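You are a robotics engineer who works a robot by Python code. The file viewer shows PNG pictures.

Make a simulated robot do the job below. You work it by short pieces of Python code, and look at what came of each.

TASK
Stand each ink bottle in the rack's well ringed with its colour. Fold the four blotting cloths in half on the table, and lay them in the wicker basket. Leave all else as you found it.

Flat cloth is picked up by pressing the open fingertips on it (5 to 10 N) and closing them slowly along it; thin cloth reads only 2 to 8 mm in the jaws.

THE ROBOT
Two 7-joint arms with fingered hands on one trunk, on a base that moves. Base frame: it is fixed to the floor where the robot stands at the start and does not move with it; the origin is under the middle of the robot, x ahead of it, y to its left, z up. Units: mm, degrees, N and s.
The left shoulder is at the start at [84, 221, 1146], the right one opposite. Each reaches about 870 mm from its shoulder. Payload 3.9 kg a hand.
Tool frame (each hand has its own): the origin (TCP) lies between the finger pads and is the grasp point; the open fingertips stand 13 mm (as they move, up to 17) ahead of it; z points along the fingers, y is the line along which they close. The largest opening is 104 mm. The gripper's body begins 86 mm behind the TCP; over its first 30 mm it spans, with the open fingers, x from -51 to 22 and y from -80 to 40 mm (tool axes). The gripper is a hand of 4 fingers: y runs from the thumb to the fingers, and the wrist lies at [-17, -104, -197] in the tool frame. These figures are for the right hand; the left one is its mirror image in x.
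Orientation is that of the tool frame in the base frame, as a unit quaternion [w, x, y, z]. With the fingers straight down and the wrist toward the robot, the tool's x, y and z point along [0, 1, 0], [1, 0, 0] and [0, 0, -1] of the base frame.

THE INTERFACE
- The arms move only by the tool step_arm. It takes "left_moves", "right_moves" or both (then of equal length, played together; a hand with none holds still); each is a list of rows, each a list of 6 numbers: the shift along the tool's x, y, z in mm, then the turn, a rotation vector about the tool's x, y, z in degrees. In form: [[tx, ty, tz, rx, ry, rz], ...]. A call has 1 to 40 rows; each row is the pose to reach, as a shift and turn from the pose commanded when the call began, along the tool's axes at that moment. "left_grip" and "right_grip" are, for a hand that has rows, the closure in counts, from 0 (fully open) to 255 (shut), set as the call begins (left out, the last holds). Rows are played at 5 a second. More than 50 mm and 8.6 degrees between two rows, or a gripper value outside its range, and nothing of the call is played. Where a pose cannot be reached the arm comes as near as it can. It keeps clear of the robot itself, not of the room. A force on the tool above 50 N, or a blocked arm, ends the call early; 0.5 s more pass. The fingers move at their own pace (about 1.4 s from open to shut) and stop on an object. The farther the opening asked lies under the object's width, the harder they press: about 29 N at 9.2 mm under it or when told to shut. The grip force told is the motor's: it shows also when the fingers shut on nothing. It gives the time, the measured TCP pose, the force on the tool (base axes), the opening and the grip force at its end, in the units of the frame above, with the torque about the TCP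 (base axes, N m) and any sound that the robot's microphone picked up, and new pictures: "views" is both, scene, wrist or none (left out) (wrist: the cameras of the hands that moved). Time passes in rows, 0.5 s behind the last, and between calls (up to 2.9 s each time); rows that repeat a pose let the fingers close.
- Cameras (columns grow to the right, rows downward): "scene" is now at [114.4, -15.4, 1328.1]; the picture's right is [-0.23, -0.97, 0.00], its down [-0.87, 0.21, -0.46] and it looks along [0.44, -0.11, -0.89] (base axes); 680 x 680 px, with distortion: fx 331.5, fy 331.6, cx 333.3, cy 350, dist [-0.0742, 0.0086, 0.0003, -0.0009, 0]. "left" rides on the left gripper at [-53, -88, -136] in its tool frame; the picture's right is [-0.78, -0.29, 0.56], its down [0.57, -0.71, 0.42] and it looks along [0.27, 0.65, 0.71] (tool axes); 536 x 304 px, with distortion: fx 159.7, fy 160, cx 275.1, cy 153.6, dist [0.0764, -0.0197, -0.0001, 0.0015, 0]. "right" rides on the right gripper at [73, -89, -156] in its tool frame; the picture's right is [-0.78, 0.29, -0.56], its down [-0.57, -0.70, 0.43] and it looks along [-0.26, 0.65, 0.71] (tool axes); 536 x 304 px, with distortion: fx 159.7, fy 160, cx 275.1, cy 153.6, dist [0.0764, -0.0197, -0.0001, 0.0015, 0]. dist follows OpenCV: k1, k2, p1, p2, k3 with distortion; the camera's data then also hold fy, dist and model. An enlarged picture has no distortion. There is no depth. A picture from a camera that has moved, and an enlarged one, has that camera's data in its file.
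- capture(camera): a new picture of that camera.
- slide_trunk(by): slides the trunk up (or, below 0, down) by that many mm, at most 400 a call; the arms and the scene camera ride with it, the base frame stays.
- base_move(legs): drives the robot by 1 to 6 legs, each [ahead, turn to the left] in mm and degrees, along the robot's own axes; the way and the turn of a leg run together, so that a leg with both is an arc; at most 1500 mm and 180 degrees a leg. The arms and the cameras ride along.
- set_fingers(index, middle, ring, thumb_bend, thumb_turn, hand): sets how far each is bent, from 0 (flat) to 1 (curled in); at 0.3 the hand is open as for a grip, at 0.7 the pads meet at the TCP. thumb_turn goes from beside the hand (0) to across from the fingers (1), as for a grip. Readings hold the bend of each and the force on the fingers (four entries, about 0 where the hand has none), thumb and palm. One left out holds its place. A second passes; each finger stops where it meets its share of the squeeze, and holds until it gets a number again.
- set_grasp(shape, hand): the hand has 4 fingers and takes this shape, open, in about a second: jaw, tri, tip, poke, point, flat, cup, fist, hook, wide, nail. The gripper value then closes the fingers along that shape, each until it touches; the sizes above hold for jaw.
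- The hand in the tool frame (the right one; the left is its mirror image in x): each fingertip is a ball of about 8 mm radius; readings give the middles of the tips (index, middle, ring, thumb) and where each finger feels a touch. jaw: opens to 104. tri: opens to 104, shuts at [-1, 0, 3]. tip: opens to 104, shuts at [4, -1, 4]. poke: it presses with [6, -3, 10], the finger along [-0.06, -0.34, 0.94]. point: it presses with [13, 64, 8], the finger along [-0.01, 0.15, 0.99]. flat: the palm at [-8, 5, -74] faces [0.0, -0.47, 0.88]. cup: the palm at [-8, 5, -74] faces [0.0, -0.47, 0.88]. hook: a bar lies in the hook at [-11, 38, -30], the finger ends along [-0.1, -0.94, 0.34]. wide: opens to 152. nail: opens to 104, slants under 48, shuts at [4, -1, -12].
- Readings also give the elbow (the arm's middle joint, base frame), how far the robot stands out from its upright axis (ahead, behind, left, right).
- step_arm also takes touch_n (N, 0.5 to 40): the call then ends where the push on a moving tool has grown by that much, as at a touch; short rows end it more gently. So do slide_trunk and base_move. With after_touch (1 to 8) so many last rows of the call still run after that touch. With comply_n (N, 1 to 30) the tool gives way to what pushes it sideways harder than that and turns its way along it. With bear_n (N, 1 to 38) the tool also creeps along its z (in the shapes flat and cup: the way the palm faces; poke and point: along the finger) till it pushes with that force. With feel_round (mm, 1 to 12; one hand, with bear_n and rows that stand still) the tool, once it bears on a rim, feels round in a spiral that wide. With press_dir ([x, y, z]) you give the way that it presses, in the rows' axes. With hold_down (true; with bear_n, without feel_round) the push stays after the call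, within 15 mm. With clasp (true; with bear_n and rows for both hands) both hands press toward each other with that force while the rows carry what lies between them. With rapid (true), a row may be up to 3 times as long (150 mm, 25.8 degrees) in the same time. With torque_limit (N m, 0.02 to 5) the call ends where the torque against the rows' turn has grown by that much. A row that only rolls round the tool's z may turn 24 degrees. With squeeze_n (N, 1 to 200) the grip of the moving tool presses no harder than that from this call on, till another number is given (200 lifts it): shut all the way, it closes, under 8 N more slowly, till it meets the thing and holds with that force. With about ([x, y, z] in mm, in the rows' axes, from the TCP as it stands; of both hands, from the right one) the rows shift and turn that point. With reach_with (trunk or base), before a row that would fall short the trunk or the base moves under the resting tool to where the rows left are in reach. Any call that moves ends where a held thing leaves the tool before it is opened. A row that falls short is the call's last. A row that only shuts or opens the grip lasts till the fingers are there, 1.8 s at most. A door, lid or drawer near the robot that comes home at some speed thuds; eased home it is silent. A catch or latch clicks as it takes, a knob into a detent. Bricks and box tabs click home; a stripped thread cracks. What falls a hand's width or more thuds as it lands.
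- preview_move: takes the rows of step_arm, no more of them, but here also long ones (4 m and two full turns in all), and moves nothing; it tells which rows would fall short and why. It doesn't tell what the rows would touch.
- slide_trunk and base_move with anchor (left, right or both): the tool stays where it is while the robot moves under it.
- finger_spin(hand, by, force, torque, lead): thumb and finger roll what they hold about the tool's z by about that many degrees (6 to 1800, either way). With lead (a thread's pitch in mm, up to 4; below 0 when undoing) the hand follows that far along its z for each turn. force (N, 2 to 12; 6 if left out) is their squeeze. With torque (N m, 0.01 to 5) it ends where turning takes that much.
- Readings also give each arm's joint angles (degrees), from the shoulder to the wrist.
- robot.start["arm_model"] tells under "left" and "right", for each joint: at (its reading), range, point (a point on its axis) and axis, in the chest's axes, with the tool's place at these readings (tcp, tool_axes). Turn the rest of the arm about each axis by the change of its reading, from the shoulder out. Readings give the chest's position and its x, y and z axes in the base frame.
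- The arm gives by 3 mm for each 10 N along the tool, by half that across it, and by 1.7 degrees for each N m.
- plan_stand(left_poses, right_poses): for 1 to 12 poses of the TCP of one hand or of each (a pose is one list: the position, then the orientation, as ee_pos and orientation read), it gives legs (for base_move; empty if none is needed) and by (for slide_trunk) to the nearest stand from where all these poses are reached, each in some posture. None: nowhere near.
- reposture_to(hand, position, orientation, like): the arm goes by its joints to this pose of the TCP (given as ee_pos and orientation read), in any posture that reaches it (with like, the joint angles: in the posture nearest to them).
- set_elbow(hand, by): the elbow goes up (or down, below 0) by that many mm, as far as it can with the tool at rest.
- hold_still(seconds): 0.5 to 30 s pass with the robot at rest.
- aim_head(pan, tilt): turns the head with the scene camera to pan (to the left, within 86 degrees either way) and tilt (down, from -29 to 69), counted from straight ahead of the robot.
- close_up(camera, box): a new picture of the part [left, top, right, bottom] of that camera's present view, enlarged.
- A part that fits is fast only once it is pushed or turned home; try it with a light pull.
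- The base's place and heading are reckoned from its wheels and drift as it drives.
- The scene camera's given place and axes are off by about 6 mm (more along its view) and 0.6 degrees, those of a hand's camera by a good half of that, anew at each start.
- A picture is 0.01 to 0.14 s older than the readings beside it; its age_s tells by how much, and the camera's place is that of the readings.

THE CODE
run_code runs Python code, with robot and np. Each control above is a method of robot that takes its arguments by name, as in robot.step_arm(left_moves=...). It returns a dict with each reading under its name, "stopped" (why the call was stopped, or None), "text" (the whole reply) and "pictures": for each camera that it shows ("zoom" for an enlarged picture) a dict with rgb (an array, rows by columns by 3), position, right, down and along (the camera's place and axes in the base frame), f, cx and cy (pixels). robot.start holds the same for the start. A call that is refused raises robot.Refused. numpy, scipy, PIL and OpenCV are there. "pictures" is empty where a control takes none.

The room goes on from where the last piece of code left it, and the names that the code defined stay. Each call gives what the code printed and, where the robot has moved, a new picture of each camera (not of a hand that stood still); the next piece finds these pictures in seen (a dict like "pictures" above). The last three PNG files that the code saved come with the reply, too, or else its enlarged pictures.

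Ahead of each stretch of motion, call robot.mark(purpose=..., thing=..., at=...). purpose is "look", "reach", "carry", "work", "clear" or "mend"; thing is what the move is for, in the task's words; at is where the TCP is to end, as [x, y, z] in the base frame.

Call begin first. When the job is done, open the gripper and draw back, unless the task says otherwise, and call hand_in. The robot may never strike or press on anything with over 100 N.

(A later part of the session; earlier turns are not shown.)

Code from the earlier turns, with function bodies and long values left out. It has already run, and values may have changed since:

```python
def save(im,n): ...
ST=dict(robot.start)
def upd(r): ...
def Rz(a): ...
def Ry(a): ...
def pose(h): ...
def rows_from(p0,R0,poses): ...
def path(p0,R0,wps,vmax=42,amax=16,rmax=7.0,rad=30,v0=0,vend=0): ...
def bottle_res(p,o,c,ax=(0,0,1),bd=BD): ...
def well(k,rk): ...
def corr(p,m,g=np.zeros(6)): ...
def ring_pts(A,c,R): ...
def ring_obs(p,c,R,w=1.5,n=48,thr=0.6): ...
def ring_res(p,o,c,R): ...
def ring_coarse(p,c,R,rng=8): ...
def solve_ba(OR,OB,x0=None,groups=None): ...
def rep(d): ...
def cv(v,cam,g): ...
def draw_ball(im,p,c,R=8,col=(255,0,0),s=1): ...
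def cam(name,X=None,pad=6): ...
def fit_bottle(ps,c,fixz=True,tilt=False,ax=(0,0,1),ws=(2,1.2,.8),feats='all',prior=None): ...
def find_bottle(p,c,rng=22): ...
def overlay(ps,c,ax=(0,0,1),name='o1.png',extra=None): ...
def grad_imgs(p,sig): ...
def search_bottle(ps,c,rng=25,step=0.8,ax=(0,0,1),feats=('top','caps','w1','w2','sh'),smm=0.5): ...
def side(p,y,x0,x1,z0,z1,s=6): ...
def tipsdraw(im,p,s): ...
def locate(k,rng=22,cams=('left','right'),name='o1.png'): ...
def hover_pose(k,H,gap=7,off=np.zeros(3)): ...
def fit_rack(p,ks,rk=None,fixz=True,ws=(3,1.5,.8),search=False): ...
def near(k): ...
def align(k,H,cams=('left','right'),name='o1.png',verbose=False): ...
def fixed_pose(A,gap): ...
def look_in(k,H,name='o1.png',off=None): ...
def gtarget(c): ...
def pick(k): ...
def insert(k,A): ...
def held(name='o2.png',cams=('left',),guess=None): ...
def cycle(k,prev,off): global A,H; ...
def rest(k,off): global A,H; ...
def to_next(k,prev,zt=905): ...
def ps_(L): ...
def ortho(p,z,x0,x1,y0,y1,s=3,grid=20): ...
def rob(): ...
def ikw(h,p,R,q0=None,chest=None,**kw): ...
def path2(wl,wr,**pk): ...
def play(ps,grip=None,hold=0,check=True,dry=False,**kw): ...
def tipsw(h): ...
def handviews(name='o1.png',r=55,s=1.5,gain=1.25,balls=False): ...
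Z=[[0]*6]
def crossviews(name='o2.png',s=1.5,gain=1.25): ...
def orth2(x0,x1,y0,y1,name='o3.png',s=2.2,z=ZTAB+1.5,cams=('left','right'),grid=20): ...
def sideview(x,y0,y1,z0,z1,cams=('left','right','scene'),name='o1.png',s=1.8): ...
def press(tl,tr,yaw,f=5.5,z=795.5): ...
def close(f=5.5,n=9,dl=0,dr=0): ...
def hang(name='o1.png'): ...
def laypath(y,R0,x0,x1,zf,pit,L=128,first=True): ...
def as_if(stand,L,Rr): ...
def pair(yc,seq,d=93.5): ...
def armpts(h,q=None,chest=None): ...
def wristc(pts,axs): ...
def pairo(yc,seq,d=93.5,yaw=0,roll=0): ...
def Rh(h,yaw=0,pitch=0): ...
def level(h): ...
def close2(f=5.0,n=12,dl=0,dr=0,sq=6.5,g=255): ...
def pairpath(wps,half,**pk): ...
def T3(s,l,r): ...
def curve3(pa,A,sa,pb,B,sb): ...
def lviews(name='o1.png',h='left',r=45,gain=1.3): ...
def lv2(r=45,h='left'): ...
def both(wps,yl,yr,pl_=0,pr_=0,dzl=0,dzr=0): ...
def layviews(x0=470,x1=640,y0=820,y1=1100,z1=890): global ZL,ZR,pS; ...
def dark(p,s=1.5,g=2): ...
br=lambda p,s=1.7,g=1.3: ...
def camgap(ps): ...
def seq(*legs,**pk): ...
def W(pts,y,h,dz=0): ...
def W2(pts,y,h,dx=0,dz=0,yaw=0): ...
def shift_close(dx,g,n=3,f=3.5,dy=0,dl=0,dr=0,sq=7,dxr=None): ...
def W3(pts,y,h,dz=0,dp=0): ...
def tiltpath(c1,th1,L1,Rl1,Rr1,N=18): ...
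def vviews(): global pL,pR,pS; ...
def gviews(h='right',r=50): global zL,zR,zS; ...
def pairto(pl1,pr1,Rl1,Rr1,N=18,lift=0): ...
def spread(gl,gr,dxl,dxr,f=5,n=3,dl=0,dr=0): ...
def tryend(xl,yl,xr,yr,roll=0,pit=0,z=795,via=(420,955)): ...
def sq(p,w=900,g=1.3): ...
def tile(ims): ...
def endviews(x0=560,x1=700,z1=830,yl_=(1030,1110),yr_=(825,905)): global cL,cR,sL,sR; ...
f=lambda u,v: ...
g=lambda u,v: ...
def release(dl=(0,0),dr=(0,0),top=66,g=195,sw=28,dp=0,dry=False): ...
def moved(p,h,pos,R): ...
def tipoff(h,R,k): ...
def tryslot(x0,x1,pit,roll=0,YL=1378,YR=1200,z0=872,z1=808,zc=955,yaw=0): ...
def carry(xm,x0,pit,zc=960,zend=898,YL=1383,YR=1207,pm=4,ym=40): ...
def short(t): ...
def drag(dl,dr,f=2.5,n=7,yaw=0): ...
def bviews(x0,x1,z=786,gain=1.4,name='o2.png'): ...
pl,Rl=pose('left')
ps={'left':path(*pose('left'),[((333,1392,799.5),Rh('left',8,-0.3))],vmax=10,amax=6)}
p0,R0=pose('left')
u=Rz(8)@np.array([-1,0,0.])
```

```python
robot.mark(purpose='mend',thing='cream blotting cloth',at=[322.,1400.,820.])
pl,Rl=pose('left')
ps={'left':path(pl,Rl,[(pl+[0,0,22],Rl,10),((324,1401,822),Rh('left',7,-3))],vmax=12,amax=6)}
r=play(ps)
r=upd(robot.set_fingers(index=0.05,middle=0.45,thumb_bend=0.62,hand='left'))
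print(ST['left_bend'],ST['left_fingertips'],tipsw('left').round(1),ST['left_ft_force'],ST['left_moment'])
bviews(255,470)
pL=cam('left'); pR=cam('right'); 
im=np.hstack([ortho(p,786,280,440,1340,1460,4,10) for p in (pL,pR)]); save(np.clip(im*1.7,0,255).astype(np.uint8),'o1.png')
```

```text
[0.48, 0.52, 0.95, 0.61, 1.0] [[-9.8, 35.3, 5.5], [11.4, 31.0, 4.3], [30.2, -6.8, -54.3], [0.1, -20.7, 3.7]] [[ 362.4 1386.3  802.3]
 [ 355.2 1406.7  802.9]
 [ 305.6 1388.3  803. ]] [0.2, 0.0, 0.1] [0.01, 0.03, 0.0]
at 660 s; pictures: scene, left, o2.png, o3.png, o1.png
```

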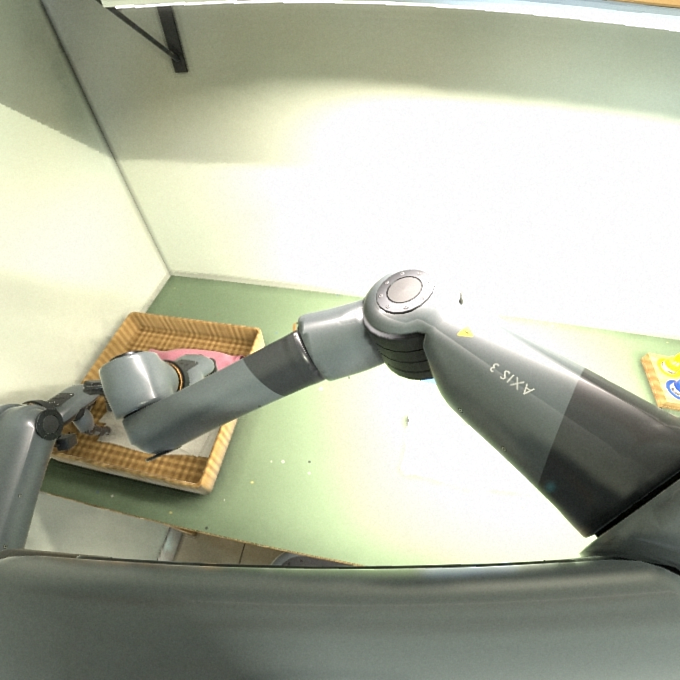

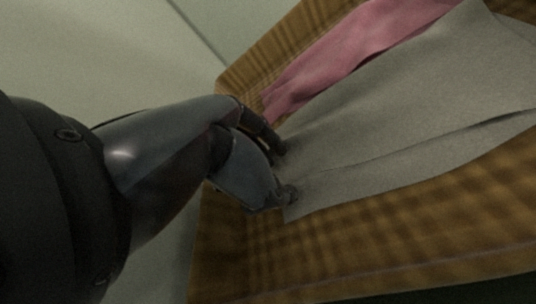

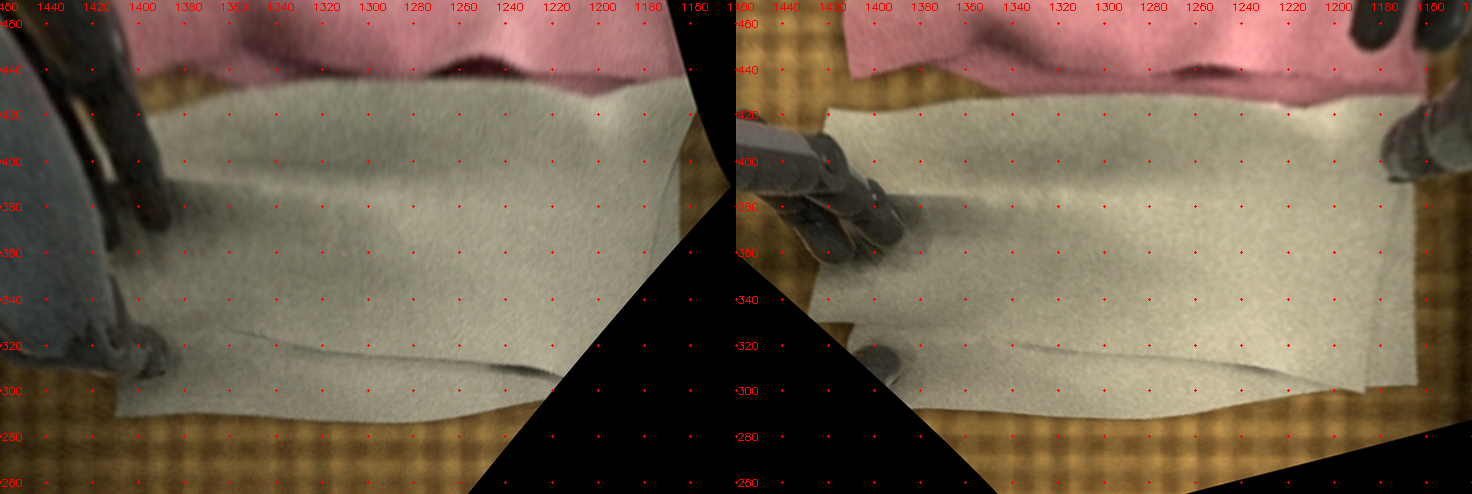

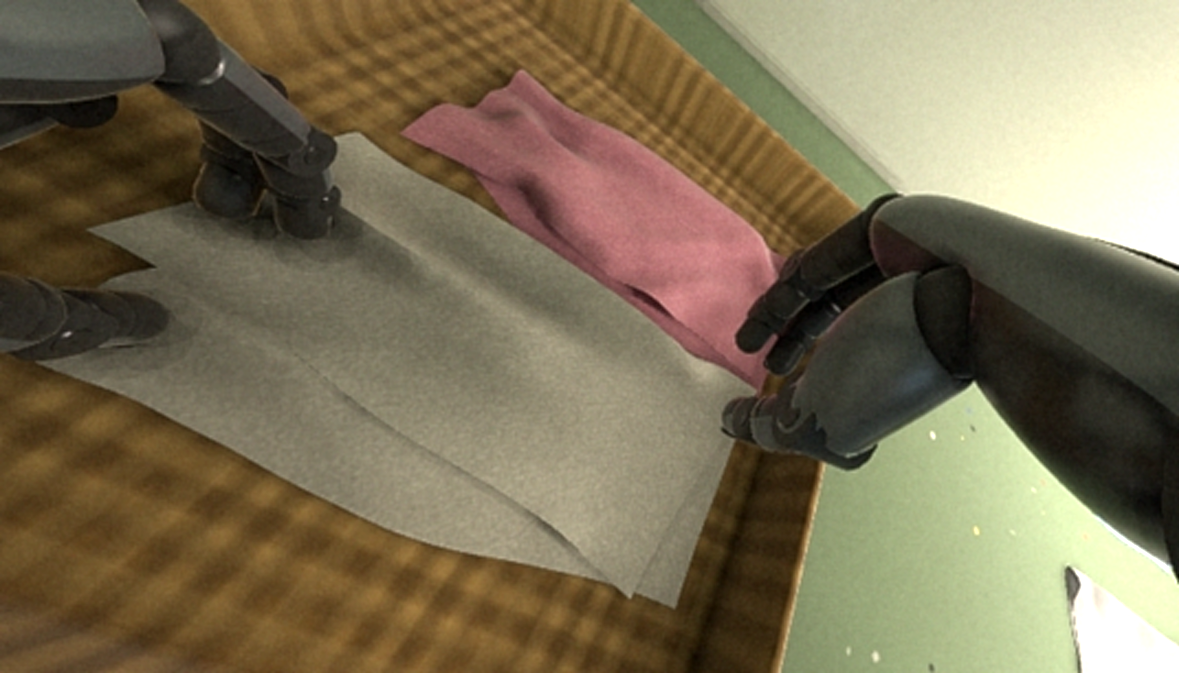

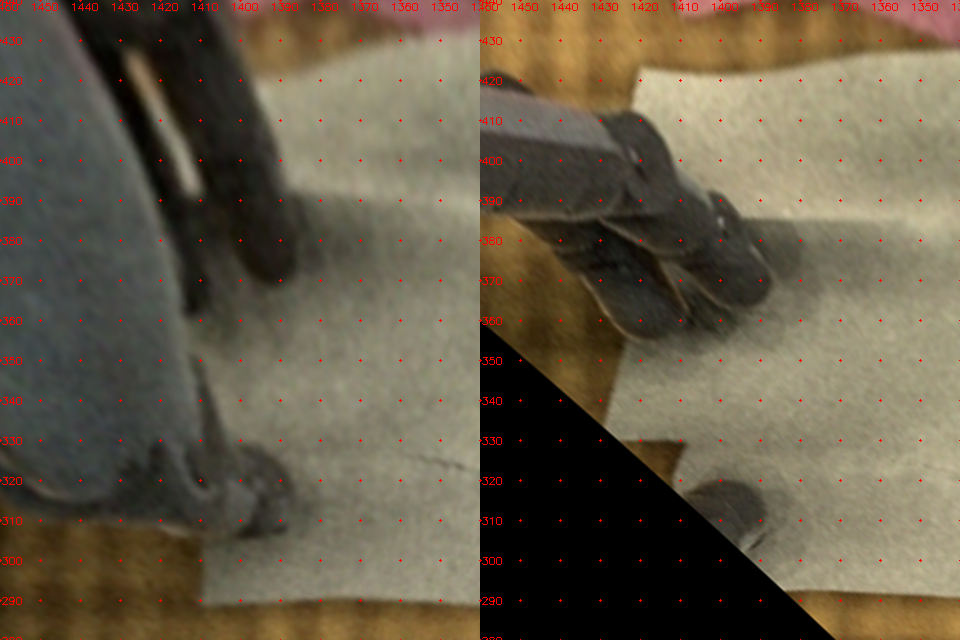

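```python
print(r['stopped']); print(r['text'][:1800])
```

```text
None
clock: 660.4
left_ee_pos: [326.0, 1391.2, 807.0]
left_orientation: [0.015, 0.656, 0.755, -0.003]
left_ft_force: [0.2, 0.0, 0.1]
left_mean force: [0.16, -0.05, 0.27]
left_moment: [0.01, 0.03, 0.0]
left_grip_width: 41.7
left_gripper_force: 0.1
left_shape: fingers
left_bend: [0.48, 0.52, 0.95, 0.61, 1.0]
left_finger forces: [0.0, 0.0, 0.0, 0.0, 0.1, 0.1]
left_fingertips: [[-9.8, 35.3, 5.5], [11.4, 31.0, 4.3], [30.2, -6.8, -54.3], [0.1, -20.7, 3.7]]
left_joint angles: [-28.1, 29.9, 16.0, 119.1, 42.3, -58.6, -8.6]
left_elbow: [-91.9, 1230.0, 997.0]
right_ee_pos: [391.7, 1199.7, 857.6]
right_orientation: [-0.038, 0.706, 0.707, -0.019]
right_ft_force: [0.5, -0.5, -0.1]
right_mean force: [0.47, -0.54, -0.12]
right_moment: [0.07, 0.06, 0.04]
right_grip_width: 23.7
right_gripper_force: 0.1
right_shape: tri
right_bend: [0.62, 0.61, 0.95, 0.61, 1.0]
right_finger forces: [0.0, 0.0, 0.1, 0.0, 0.0, 0.0]
right_fingertips: [[7.9, 18.8, 4.3], [-10.5, 19.0, 4.1], [-29.9, -7.1, -54.1], [0.3, -20.6, 3.4]]
right_joint angles: [85.0, -7.4, -98.1, 79.0, 52.0, -81.5, 123.9]
right_elbow: [364.0, 849.0, 1173.0]
trunk travel left (down, up): [-676.0, 264.0]
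robot x, y, heading: [15.2, 877.3, 9.7]
stands out: [480.0, 240.0, 520.0, 300.0]
chest position: [15.1, 875.8, 1222.8]
chest axes: [[0.9858, 0.168, -0.0001], [-0.168, 0.9858, -0.0002], [0.0001, 0.0002, 1.0]]
head pan, tilt: [-0.1, 54.0]
at 660 s; pictures: none, as the robot has not moved
```

```python
ps={'left':path(*pose('left'),[((316,1400,818),Rh('left',7,-3))],vmax=10,amax=6)}
r=play(ps,squeeze_n=20); print(ST['stopped'],ST['left_ee_pos'],ST['left_bend'],ST['left_fingertips'])
if ST['left_bend'][0]>0.15:
    r=upd(robot.set_fingers(index=0.05,middle=0.45,thumb_bend=0.62,hand='left'))
print(ST['left_bend'],ST['left_fingertips'],tipsw('left').round(1),ST['left_ft_force'],ST['left_moment'])
bviews(255,470)
```

```text
None [316.2, 1399.9, 818.0] [0.16, 0.45, 0.95, 0.51, 1.0] [[-13.9, 77.8, -8.0], [10.6, 40.6, 3.5], [30.2, -6.8, -54.3], [0.1, -20.7, 3.7]]
[0.04, 0.45, 0.95, 0.55, 1.0] [[-15.7, 90.9, -18.0], [10.6, 40.6, 3.5], [30.2, -6.8, -54.3], [-0.7, -18.9, 2.9]] [[ 407.5 1395.7  840.5]
 [ 355.5 1415.3  816. ]
 [ 297.9 1396.9  814. ]] [0.2, 0.0, -0.1] [0.01, 0.03, 0.0]
at 663 s; pictures: scene, left, o2.png, o3.png
```

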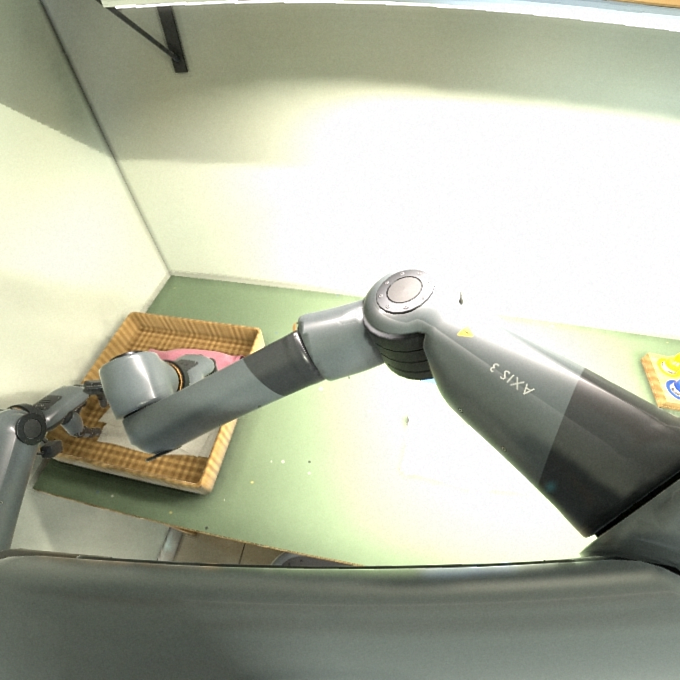

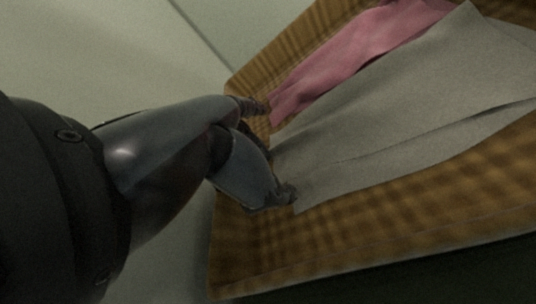

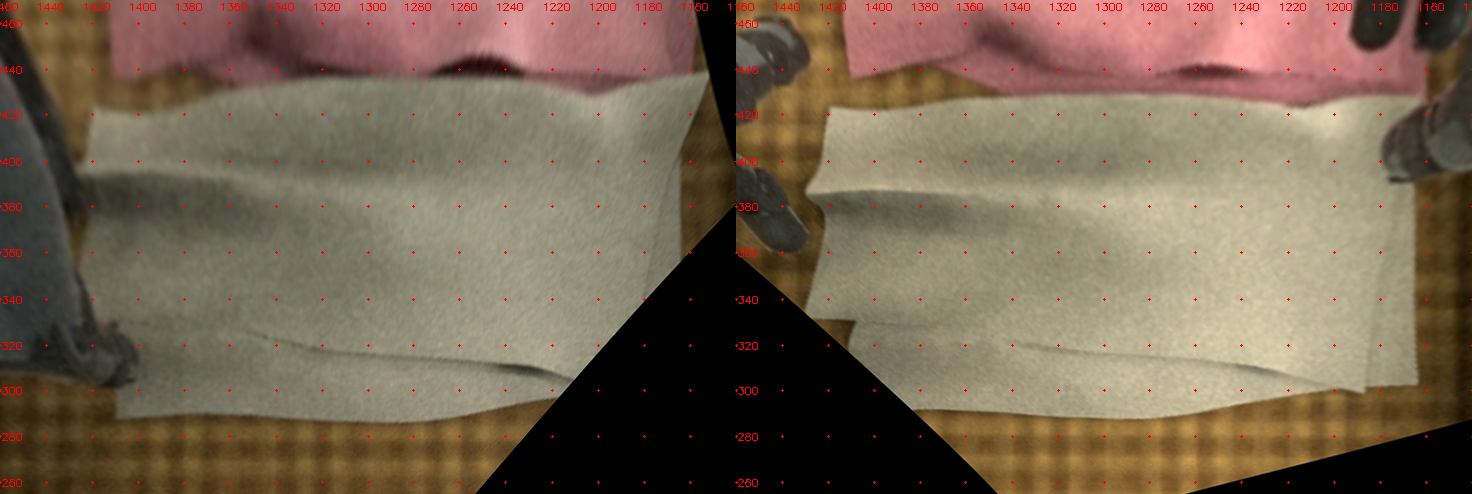

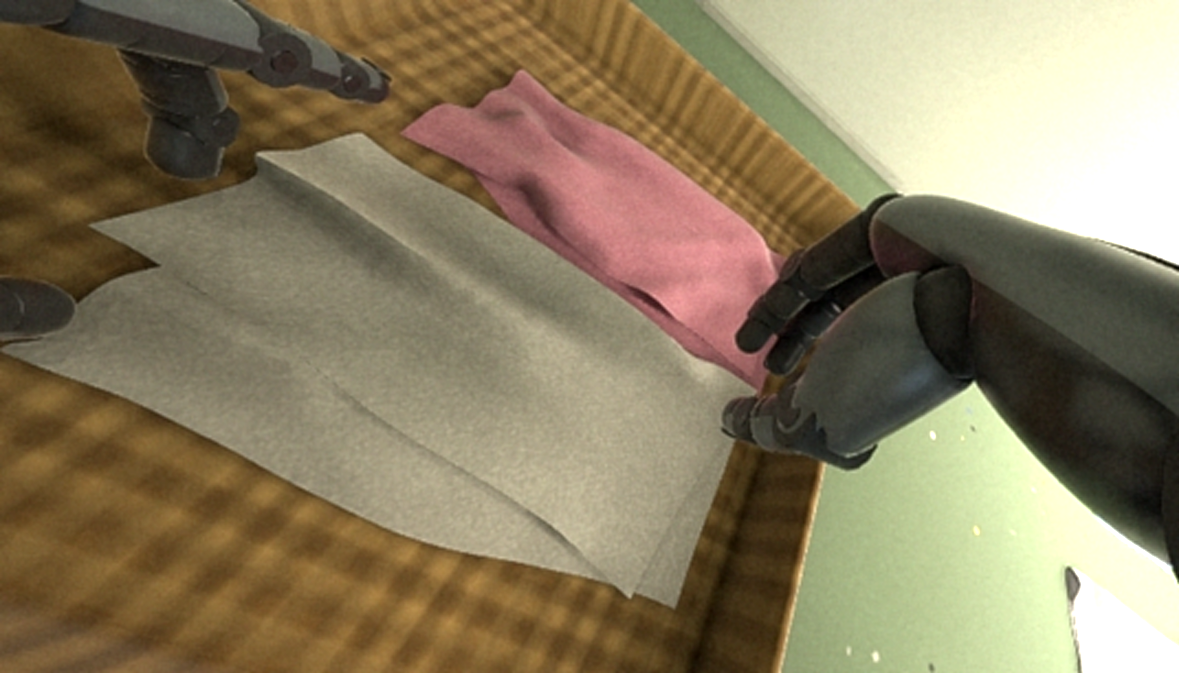

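```python
robot.mark(purpose='mend',thing='cream blotting cloth',at=[313.,1402.,797.])
Rm=Rh('left',7,-1.4); tg=np.array([294.5,1399.5,796.5])-Rm@np.array(ST['left_fingertips'][3])
r=play({'left':path(*pose('left'),[(tg,Rm)],vmax=10,amax=6)})
r=upd(robot.step_arm(left_moves=Z*5,bear_n=6.5)); print(ST['stopped'],level('left'),ST['left_ft_force'],ST['left_moment'],tipsw('left').round(1),ST['left_fingertips'],ST['left_finger forces'])
bviews(255,470)
```

```text
None -26.6 [-0.6, 0.2, 6.5] [0.02, 0.18, 0.0] [[ 404.2 1398.4  818.2]
 [ 351.6 1418.1  795.3]
 [ 293.6 1400.   796.2]] [[-15.7, 90.9, -18.0], [10.6, 40.6, 3.5], [30.2, -6.8, -54.3], [-0.4, -19.1, 1.7]] [0.0, 0.1, 0.1, 0.0, 0.0, 0.0]
at 665 s; pictures: scene, left, o2.png, o3.png
```

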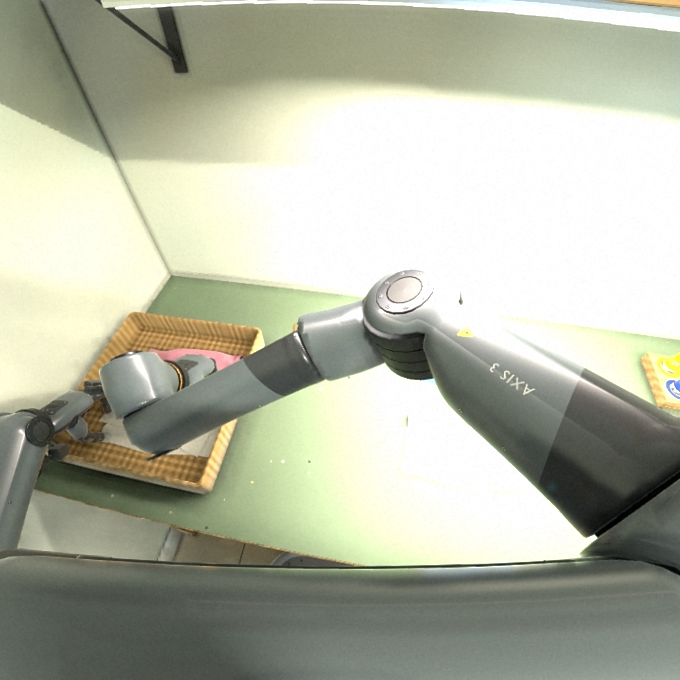

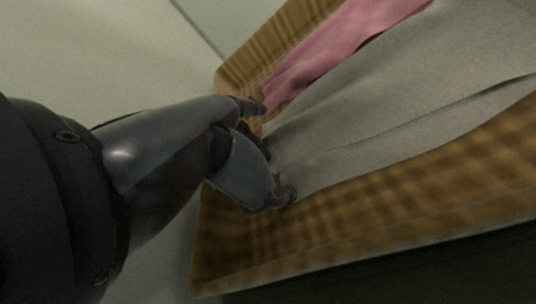

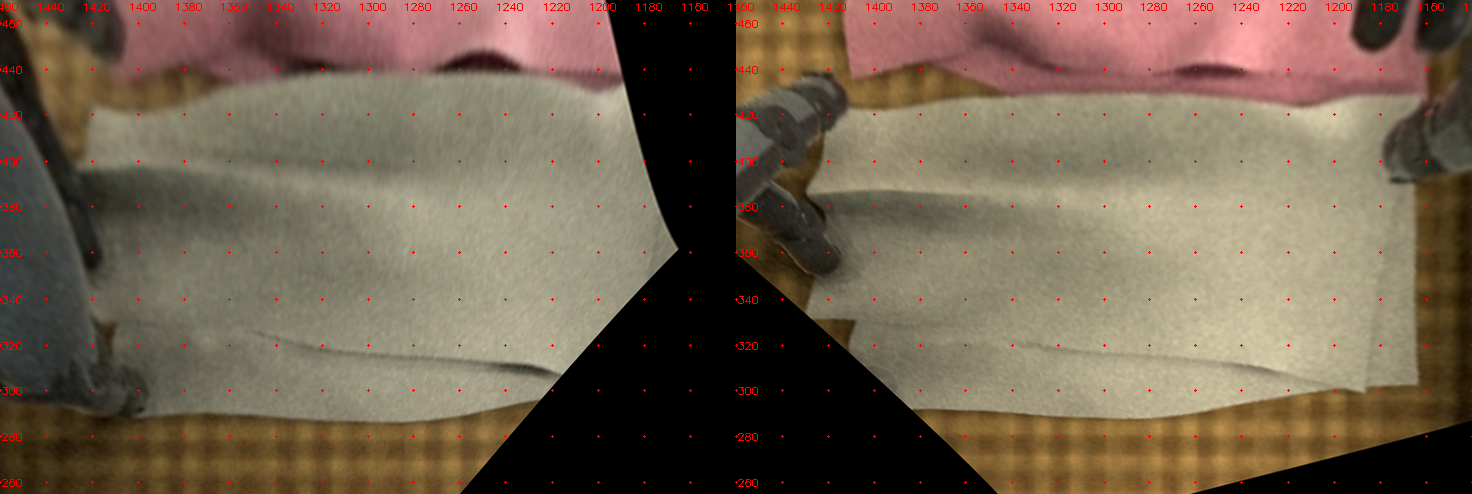

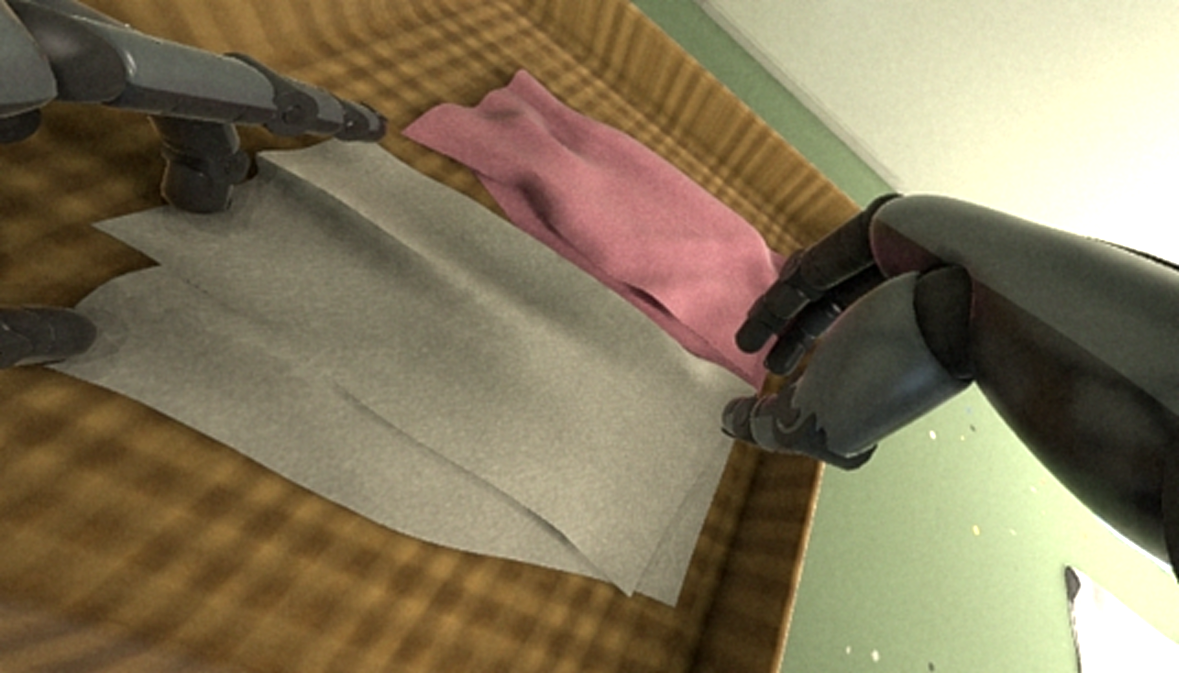

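```python
p0,R0=pose('left')
r=upd(robot.step_arm(left_moves=rows_from(p0,R0,[(p0,Ry(0.8)@R0)]*3),bear_n=6.5)); print(level('left'),ST['left_ft_force'])
if level('left')<-22:
    p0,R0=pose('left')
    r=upd(robot.step_arm(left_moves=rows_from(p0,R0,[(p0,Ry(0.6)@R0)]*2),bear_n=6.5)); print(level('left'),ST['left_ft_force'])
r=upd(robot.set_fingers(middle=0.62,hand='left')); print(ST['stopped'],level('left'),ST['left_ft_force'],ST['left_bend'],tipsw('left').round(1))
bviews(255,470)
```

```text
-5.8 [-0.5, 0.1, 5.9]
None -11.5 [0.2, 0.3, 6.3] [0.04, 0.6, 0.95, 0.5, 1.0] [[ 405.4 1398.3  817.2]
 [ 332.7 1416.4  794.7]
 [ 294.6 1400.   796.2]]
at 667 s; pictures: scene, o2.png, o3.png
```

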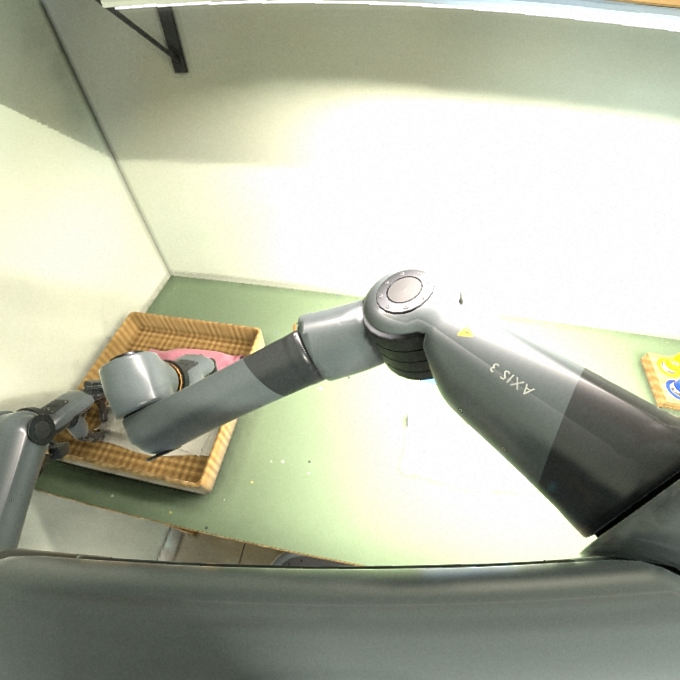

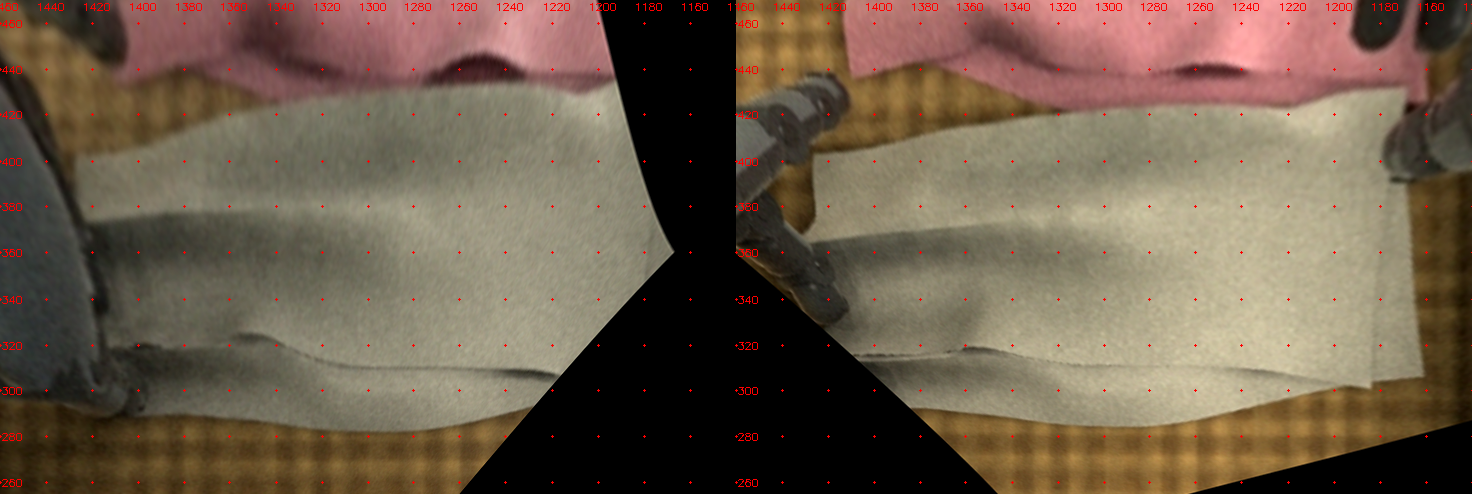

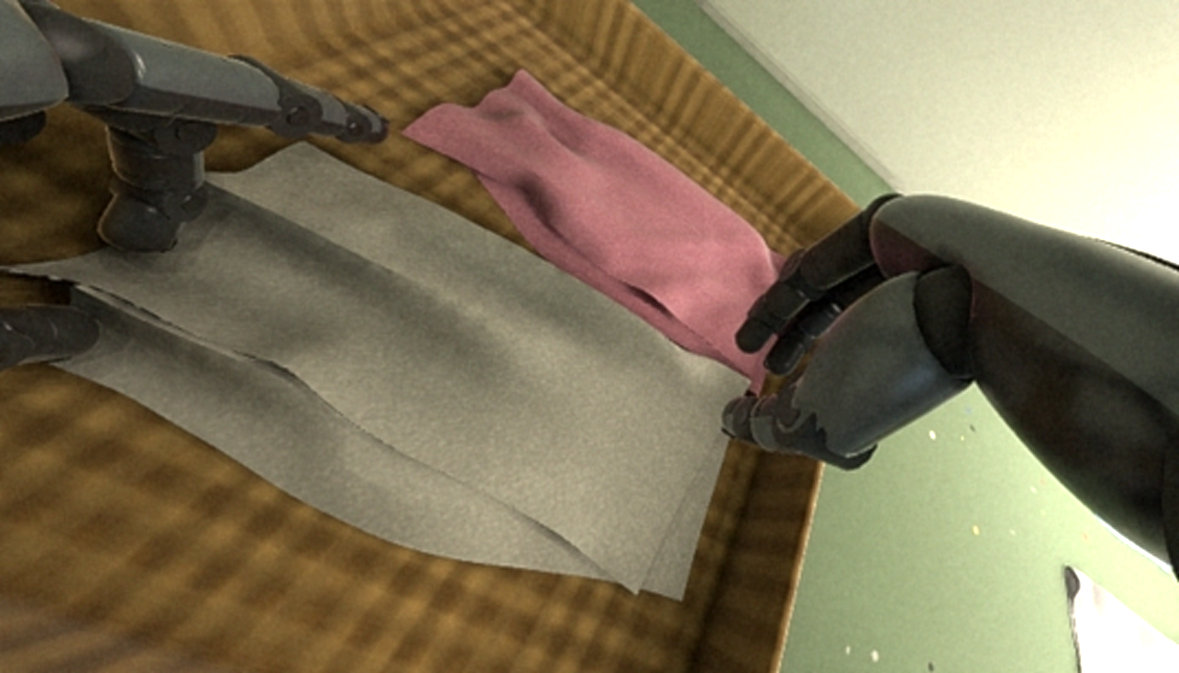

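```python
r=upd(robot.set_fingers(middle=0.76,hand='left')); print(ST['stopped'],level('left'),ST['left_ft_force'],ST['left_bend'],tipsw('left').round(1))
bviews(255,470)
X=np.array([(x,y,z) for x in (275,420) for y in (1360,1440) for z in (783,815)],float)
a=cam('scene',X,0); b=cam('left',X,0); c=cam('right',X,0)
save(np.hstack([br(b,1.3,1.5)[:400],br(c,1.3,1.5)[:400]]) if br(b,1.3).shape[0]>=400 else np.vstack([br(b,1.6,1.5),br(c,1.6,1.5)]),'o1.png')
```

```text
None -22.7 [0.3, 0.1, 5.0] [0.04, 0.76, 0.95, 0.62, 1.0] [[ 404.9 1398.5  816. ]
 [ 307.9 1413.3  803.8]
 [ 295.2 1400.8  795.3]]
at 669 s; pictures: scene, o2.png, o3.png, o1.png
```

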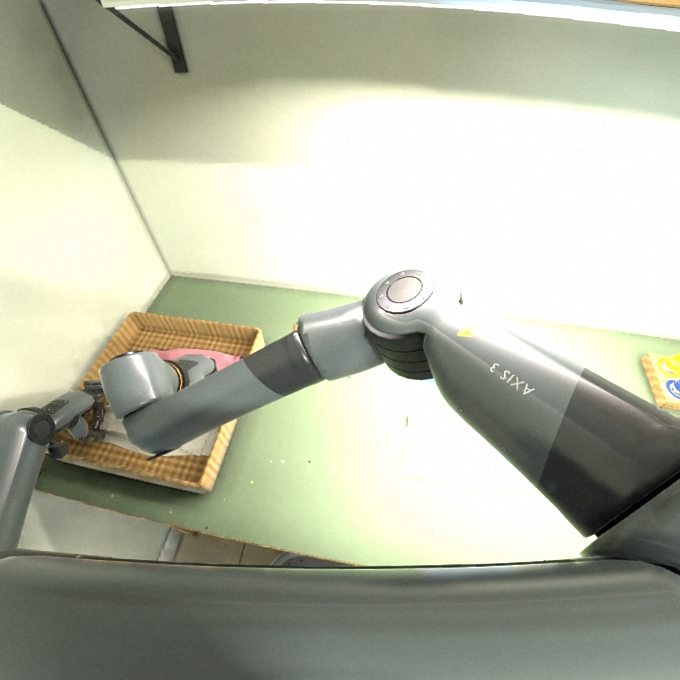

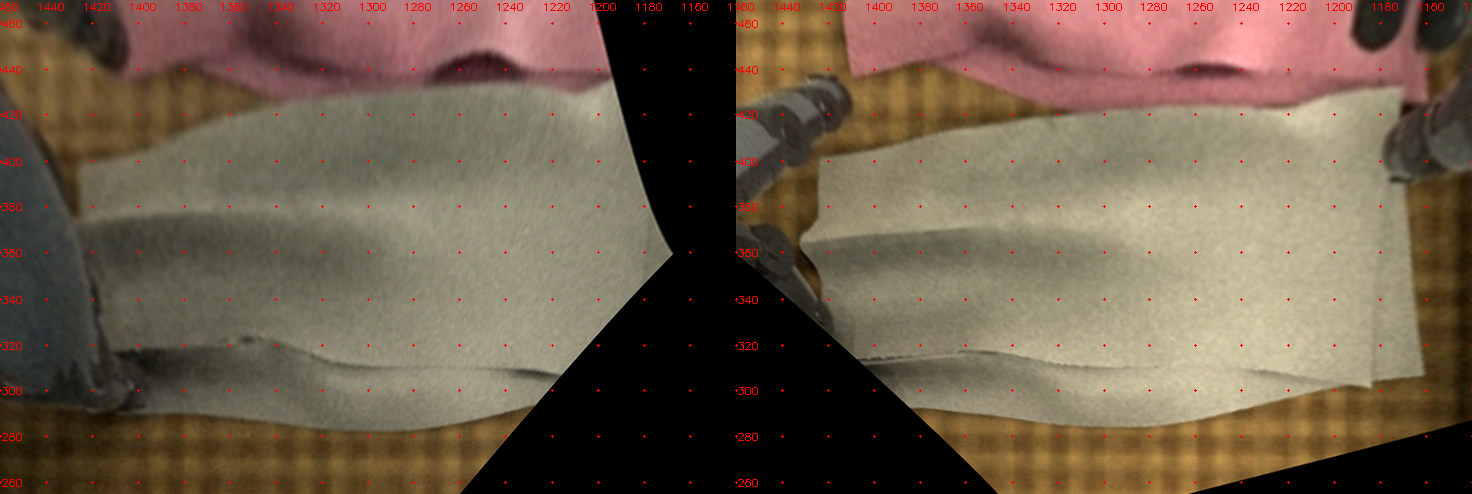

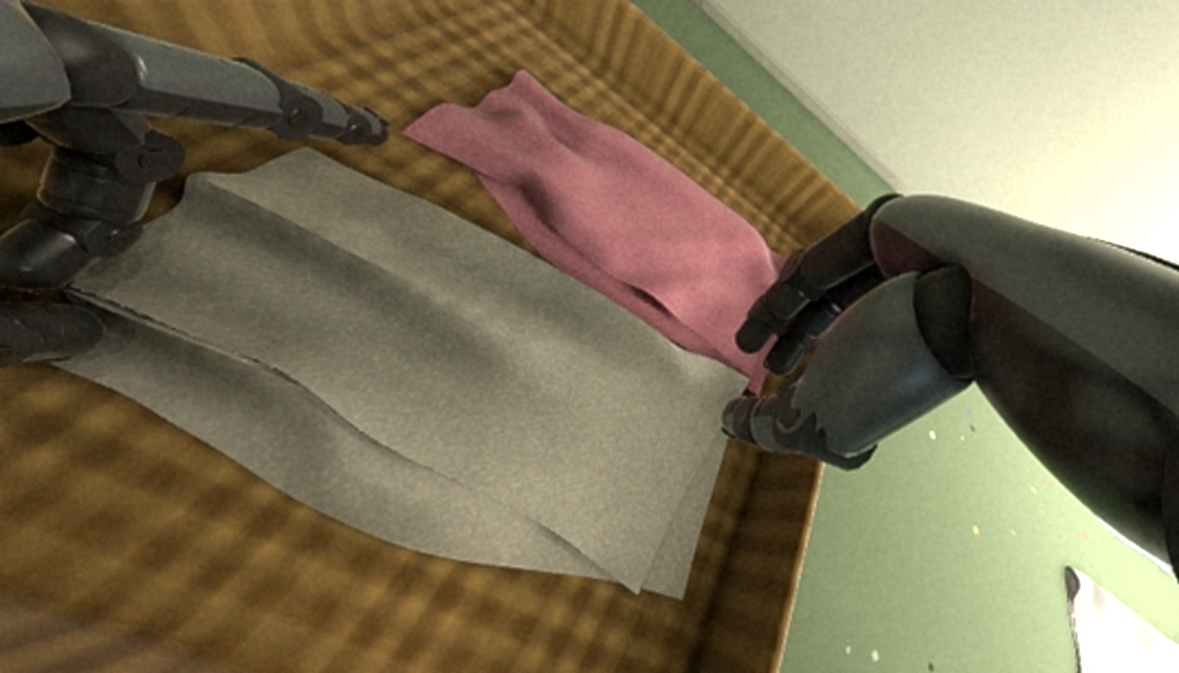

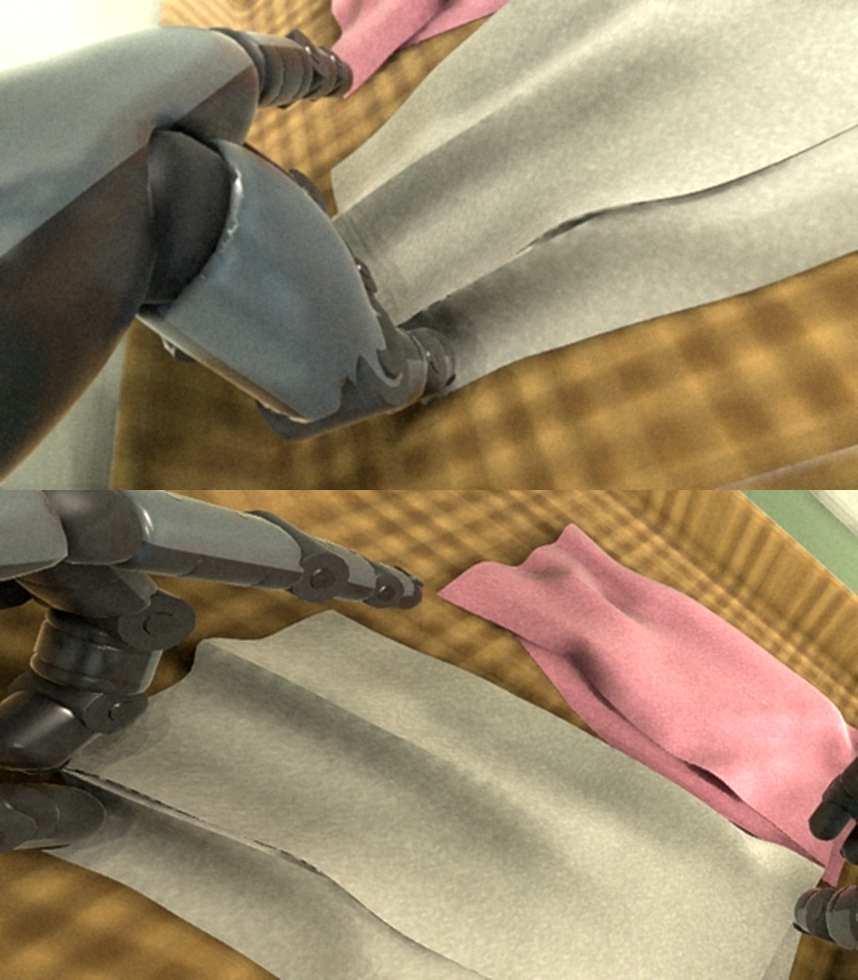

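```python
robot.mark(purpose='mend',thing='cream blotting cloth',at=[366.,1392.,828.])
pl,Rl=pose('left')
r=play({'left':path(pl,Rl,[(pl+[2,0,36],Rl)],vmax=16,amax=10)}); print(ST['stopped'])
r=play({'left':path(*pose('left'),[((364,1390,832),Rh('left',3,0.6))],vmax=14,amax=6)},grip=172,hold=1); print(ST['stopped'],ST['left_shape'],ST['left_fingertips'],ST['left_moment'])
bviews(255,470)
```

```text
None
None tri [[-8.9, 24.6, 3.7], [10.7, 25.9, 4.1], [30.2, -6.8, -54.3], [-0.3, -25.7, 3.1]] [0.01, 0.02, 0.0]
at 671 s; pictures: scene, left, o2.png, o3.png
```

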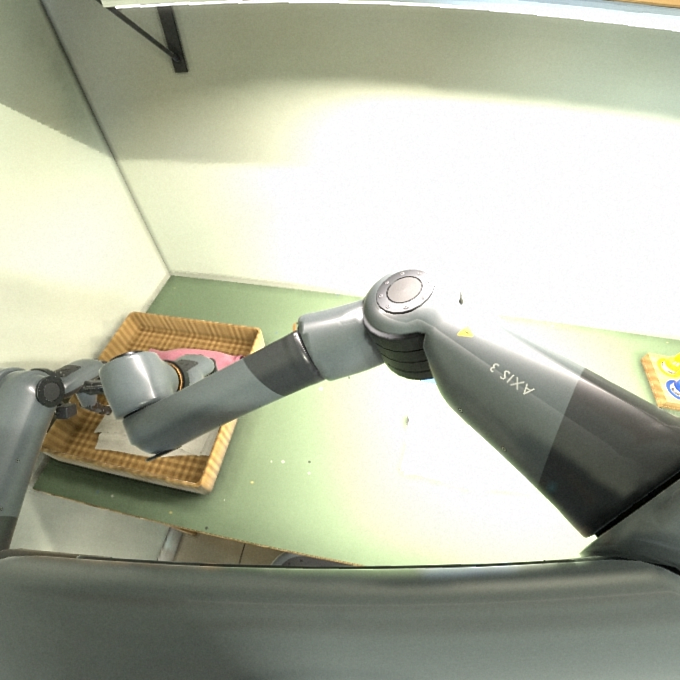

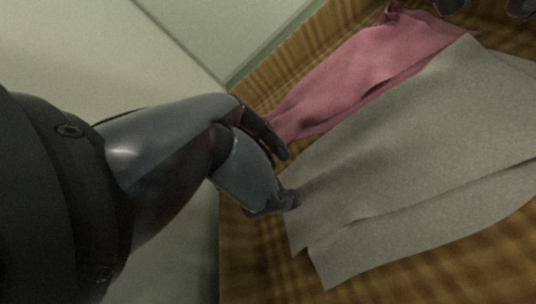

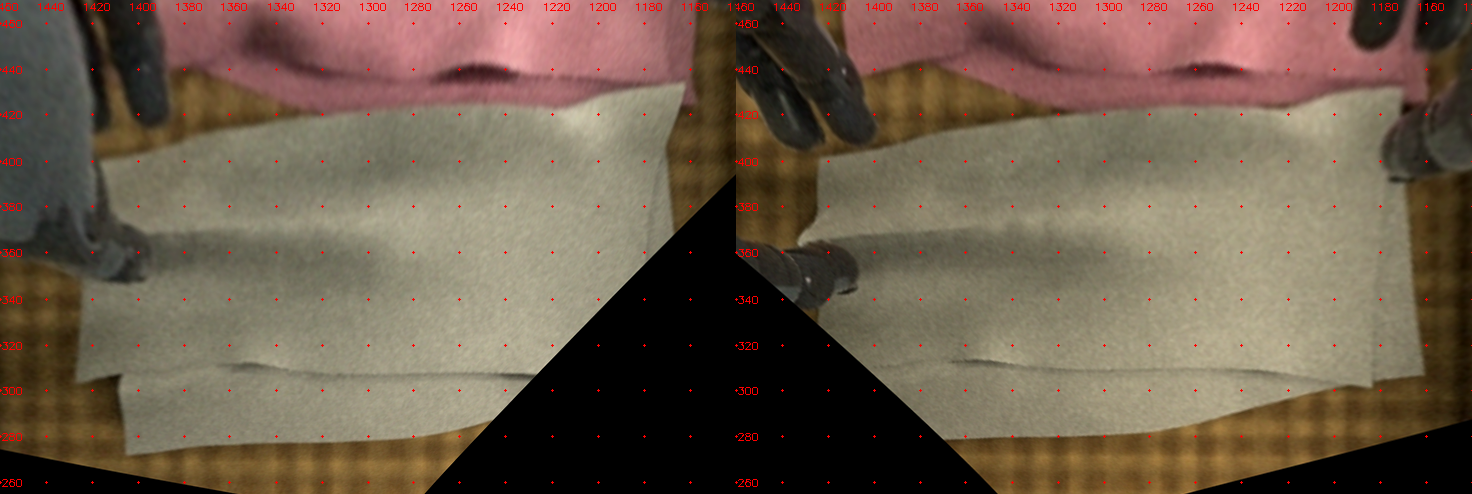

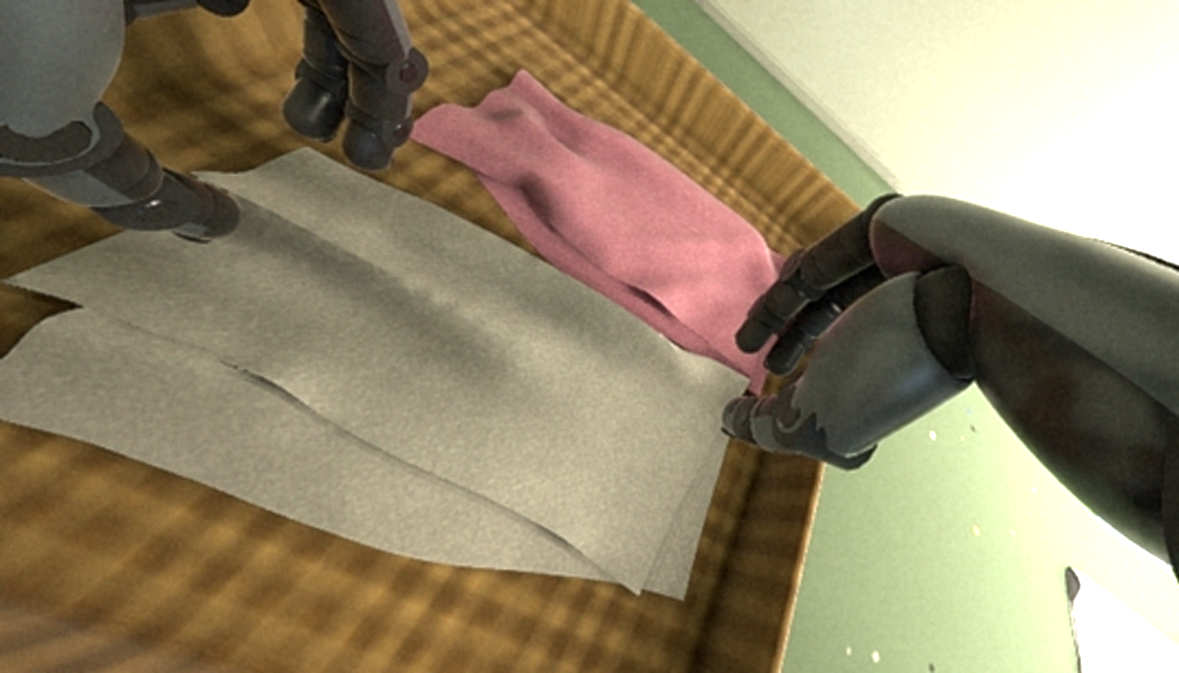

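```python
robot.mark(purpose='mend',thing='cream blotting cloth',at=[363.,1398.,797.])
r=play({'left':path(*pose('left'),[((363,1398,812),Rh('left',4,0.6),8),((363,1398,799.5),Rh('left',4,0.6))],vmax=12,amax=6)})
r=upd(robot.step_arm(left_moves=Z*4,bear_n=6)); print(level('left'),ST['left_ft_force'],tipsw('left').round(1))
ll=level('left')
if abs(ll-4)>8:
    p0,R0=pose('left'); r=upd(robot.step_arm(left_moves=rows_from(p0,R0,[(p0,Ry(float(np.clip((4-ll)/27,-1.2,1.2)))@R0)]*2),bear_n=6)); print(level('left'),ST['left_ft_force'])
if -8<level('left')<16:
    r=upd(robot.set_fingers(thumb_bend=0.42,hand='left')); print(ST['stopped'],level('left'),ST['left_ft_force'],ST['left_bend'],tipsw('left').round(1))
bviews(255,470)
```

```text
11.9 [-0.2, -0.4, 6.1] [[ 388.4 1391.   794.8]
 [ 386.2 1411.   794. ]
 [ 337.9 1396.4  795.4]]
None 18.4 [-0.1, 0.0, 5.5] [0.57, 0.58, 0.95, 0.43, 1.0] [[ 388.3 1390.9  794.9]
 [ 386.1 1410.9  794.1]
 [ 318.7 1398.   796. ]]
at 675 s; pictures: scene, left, o2.png, o3.png
```

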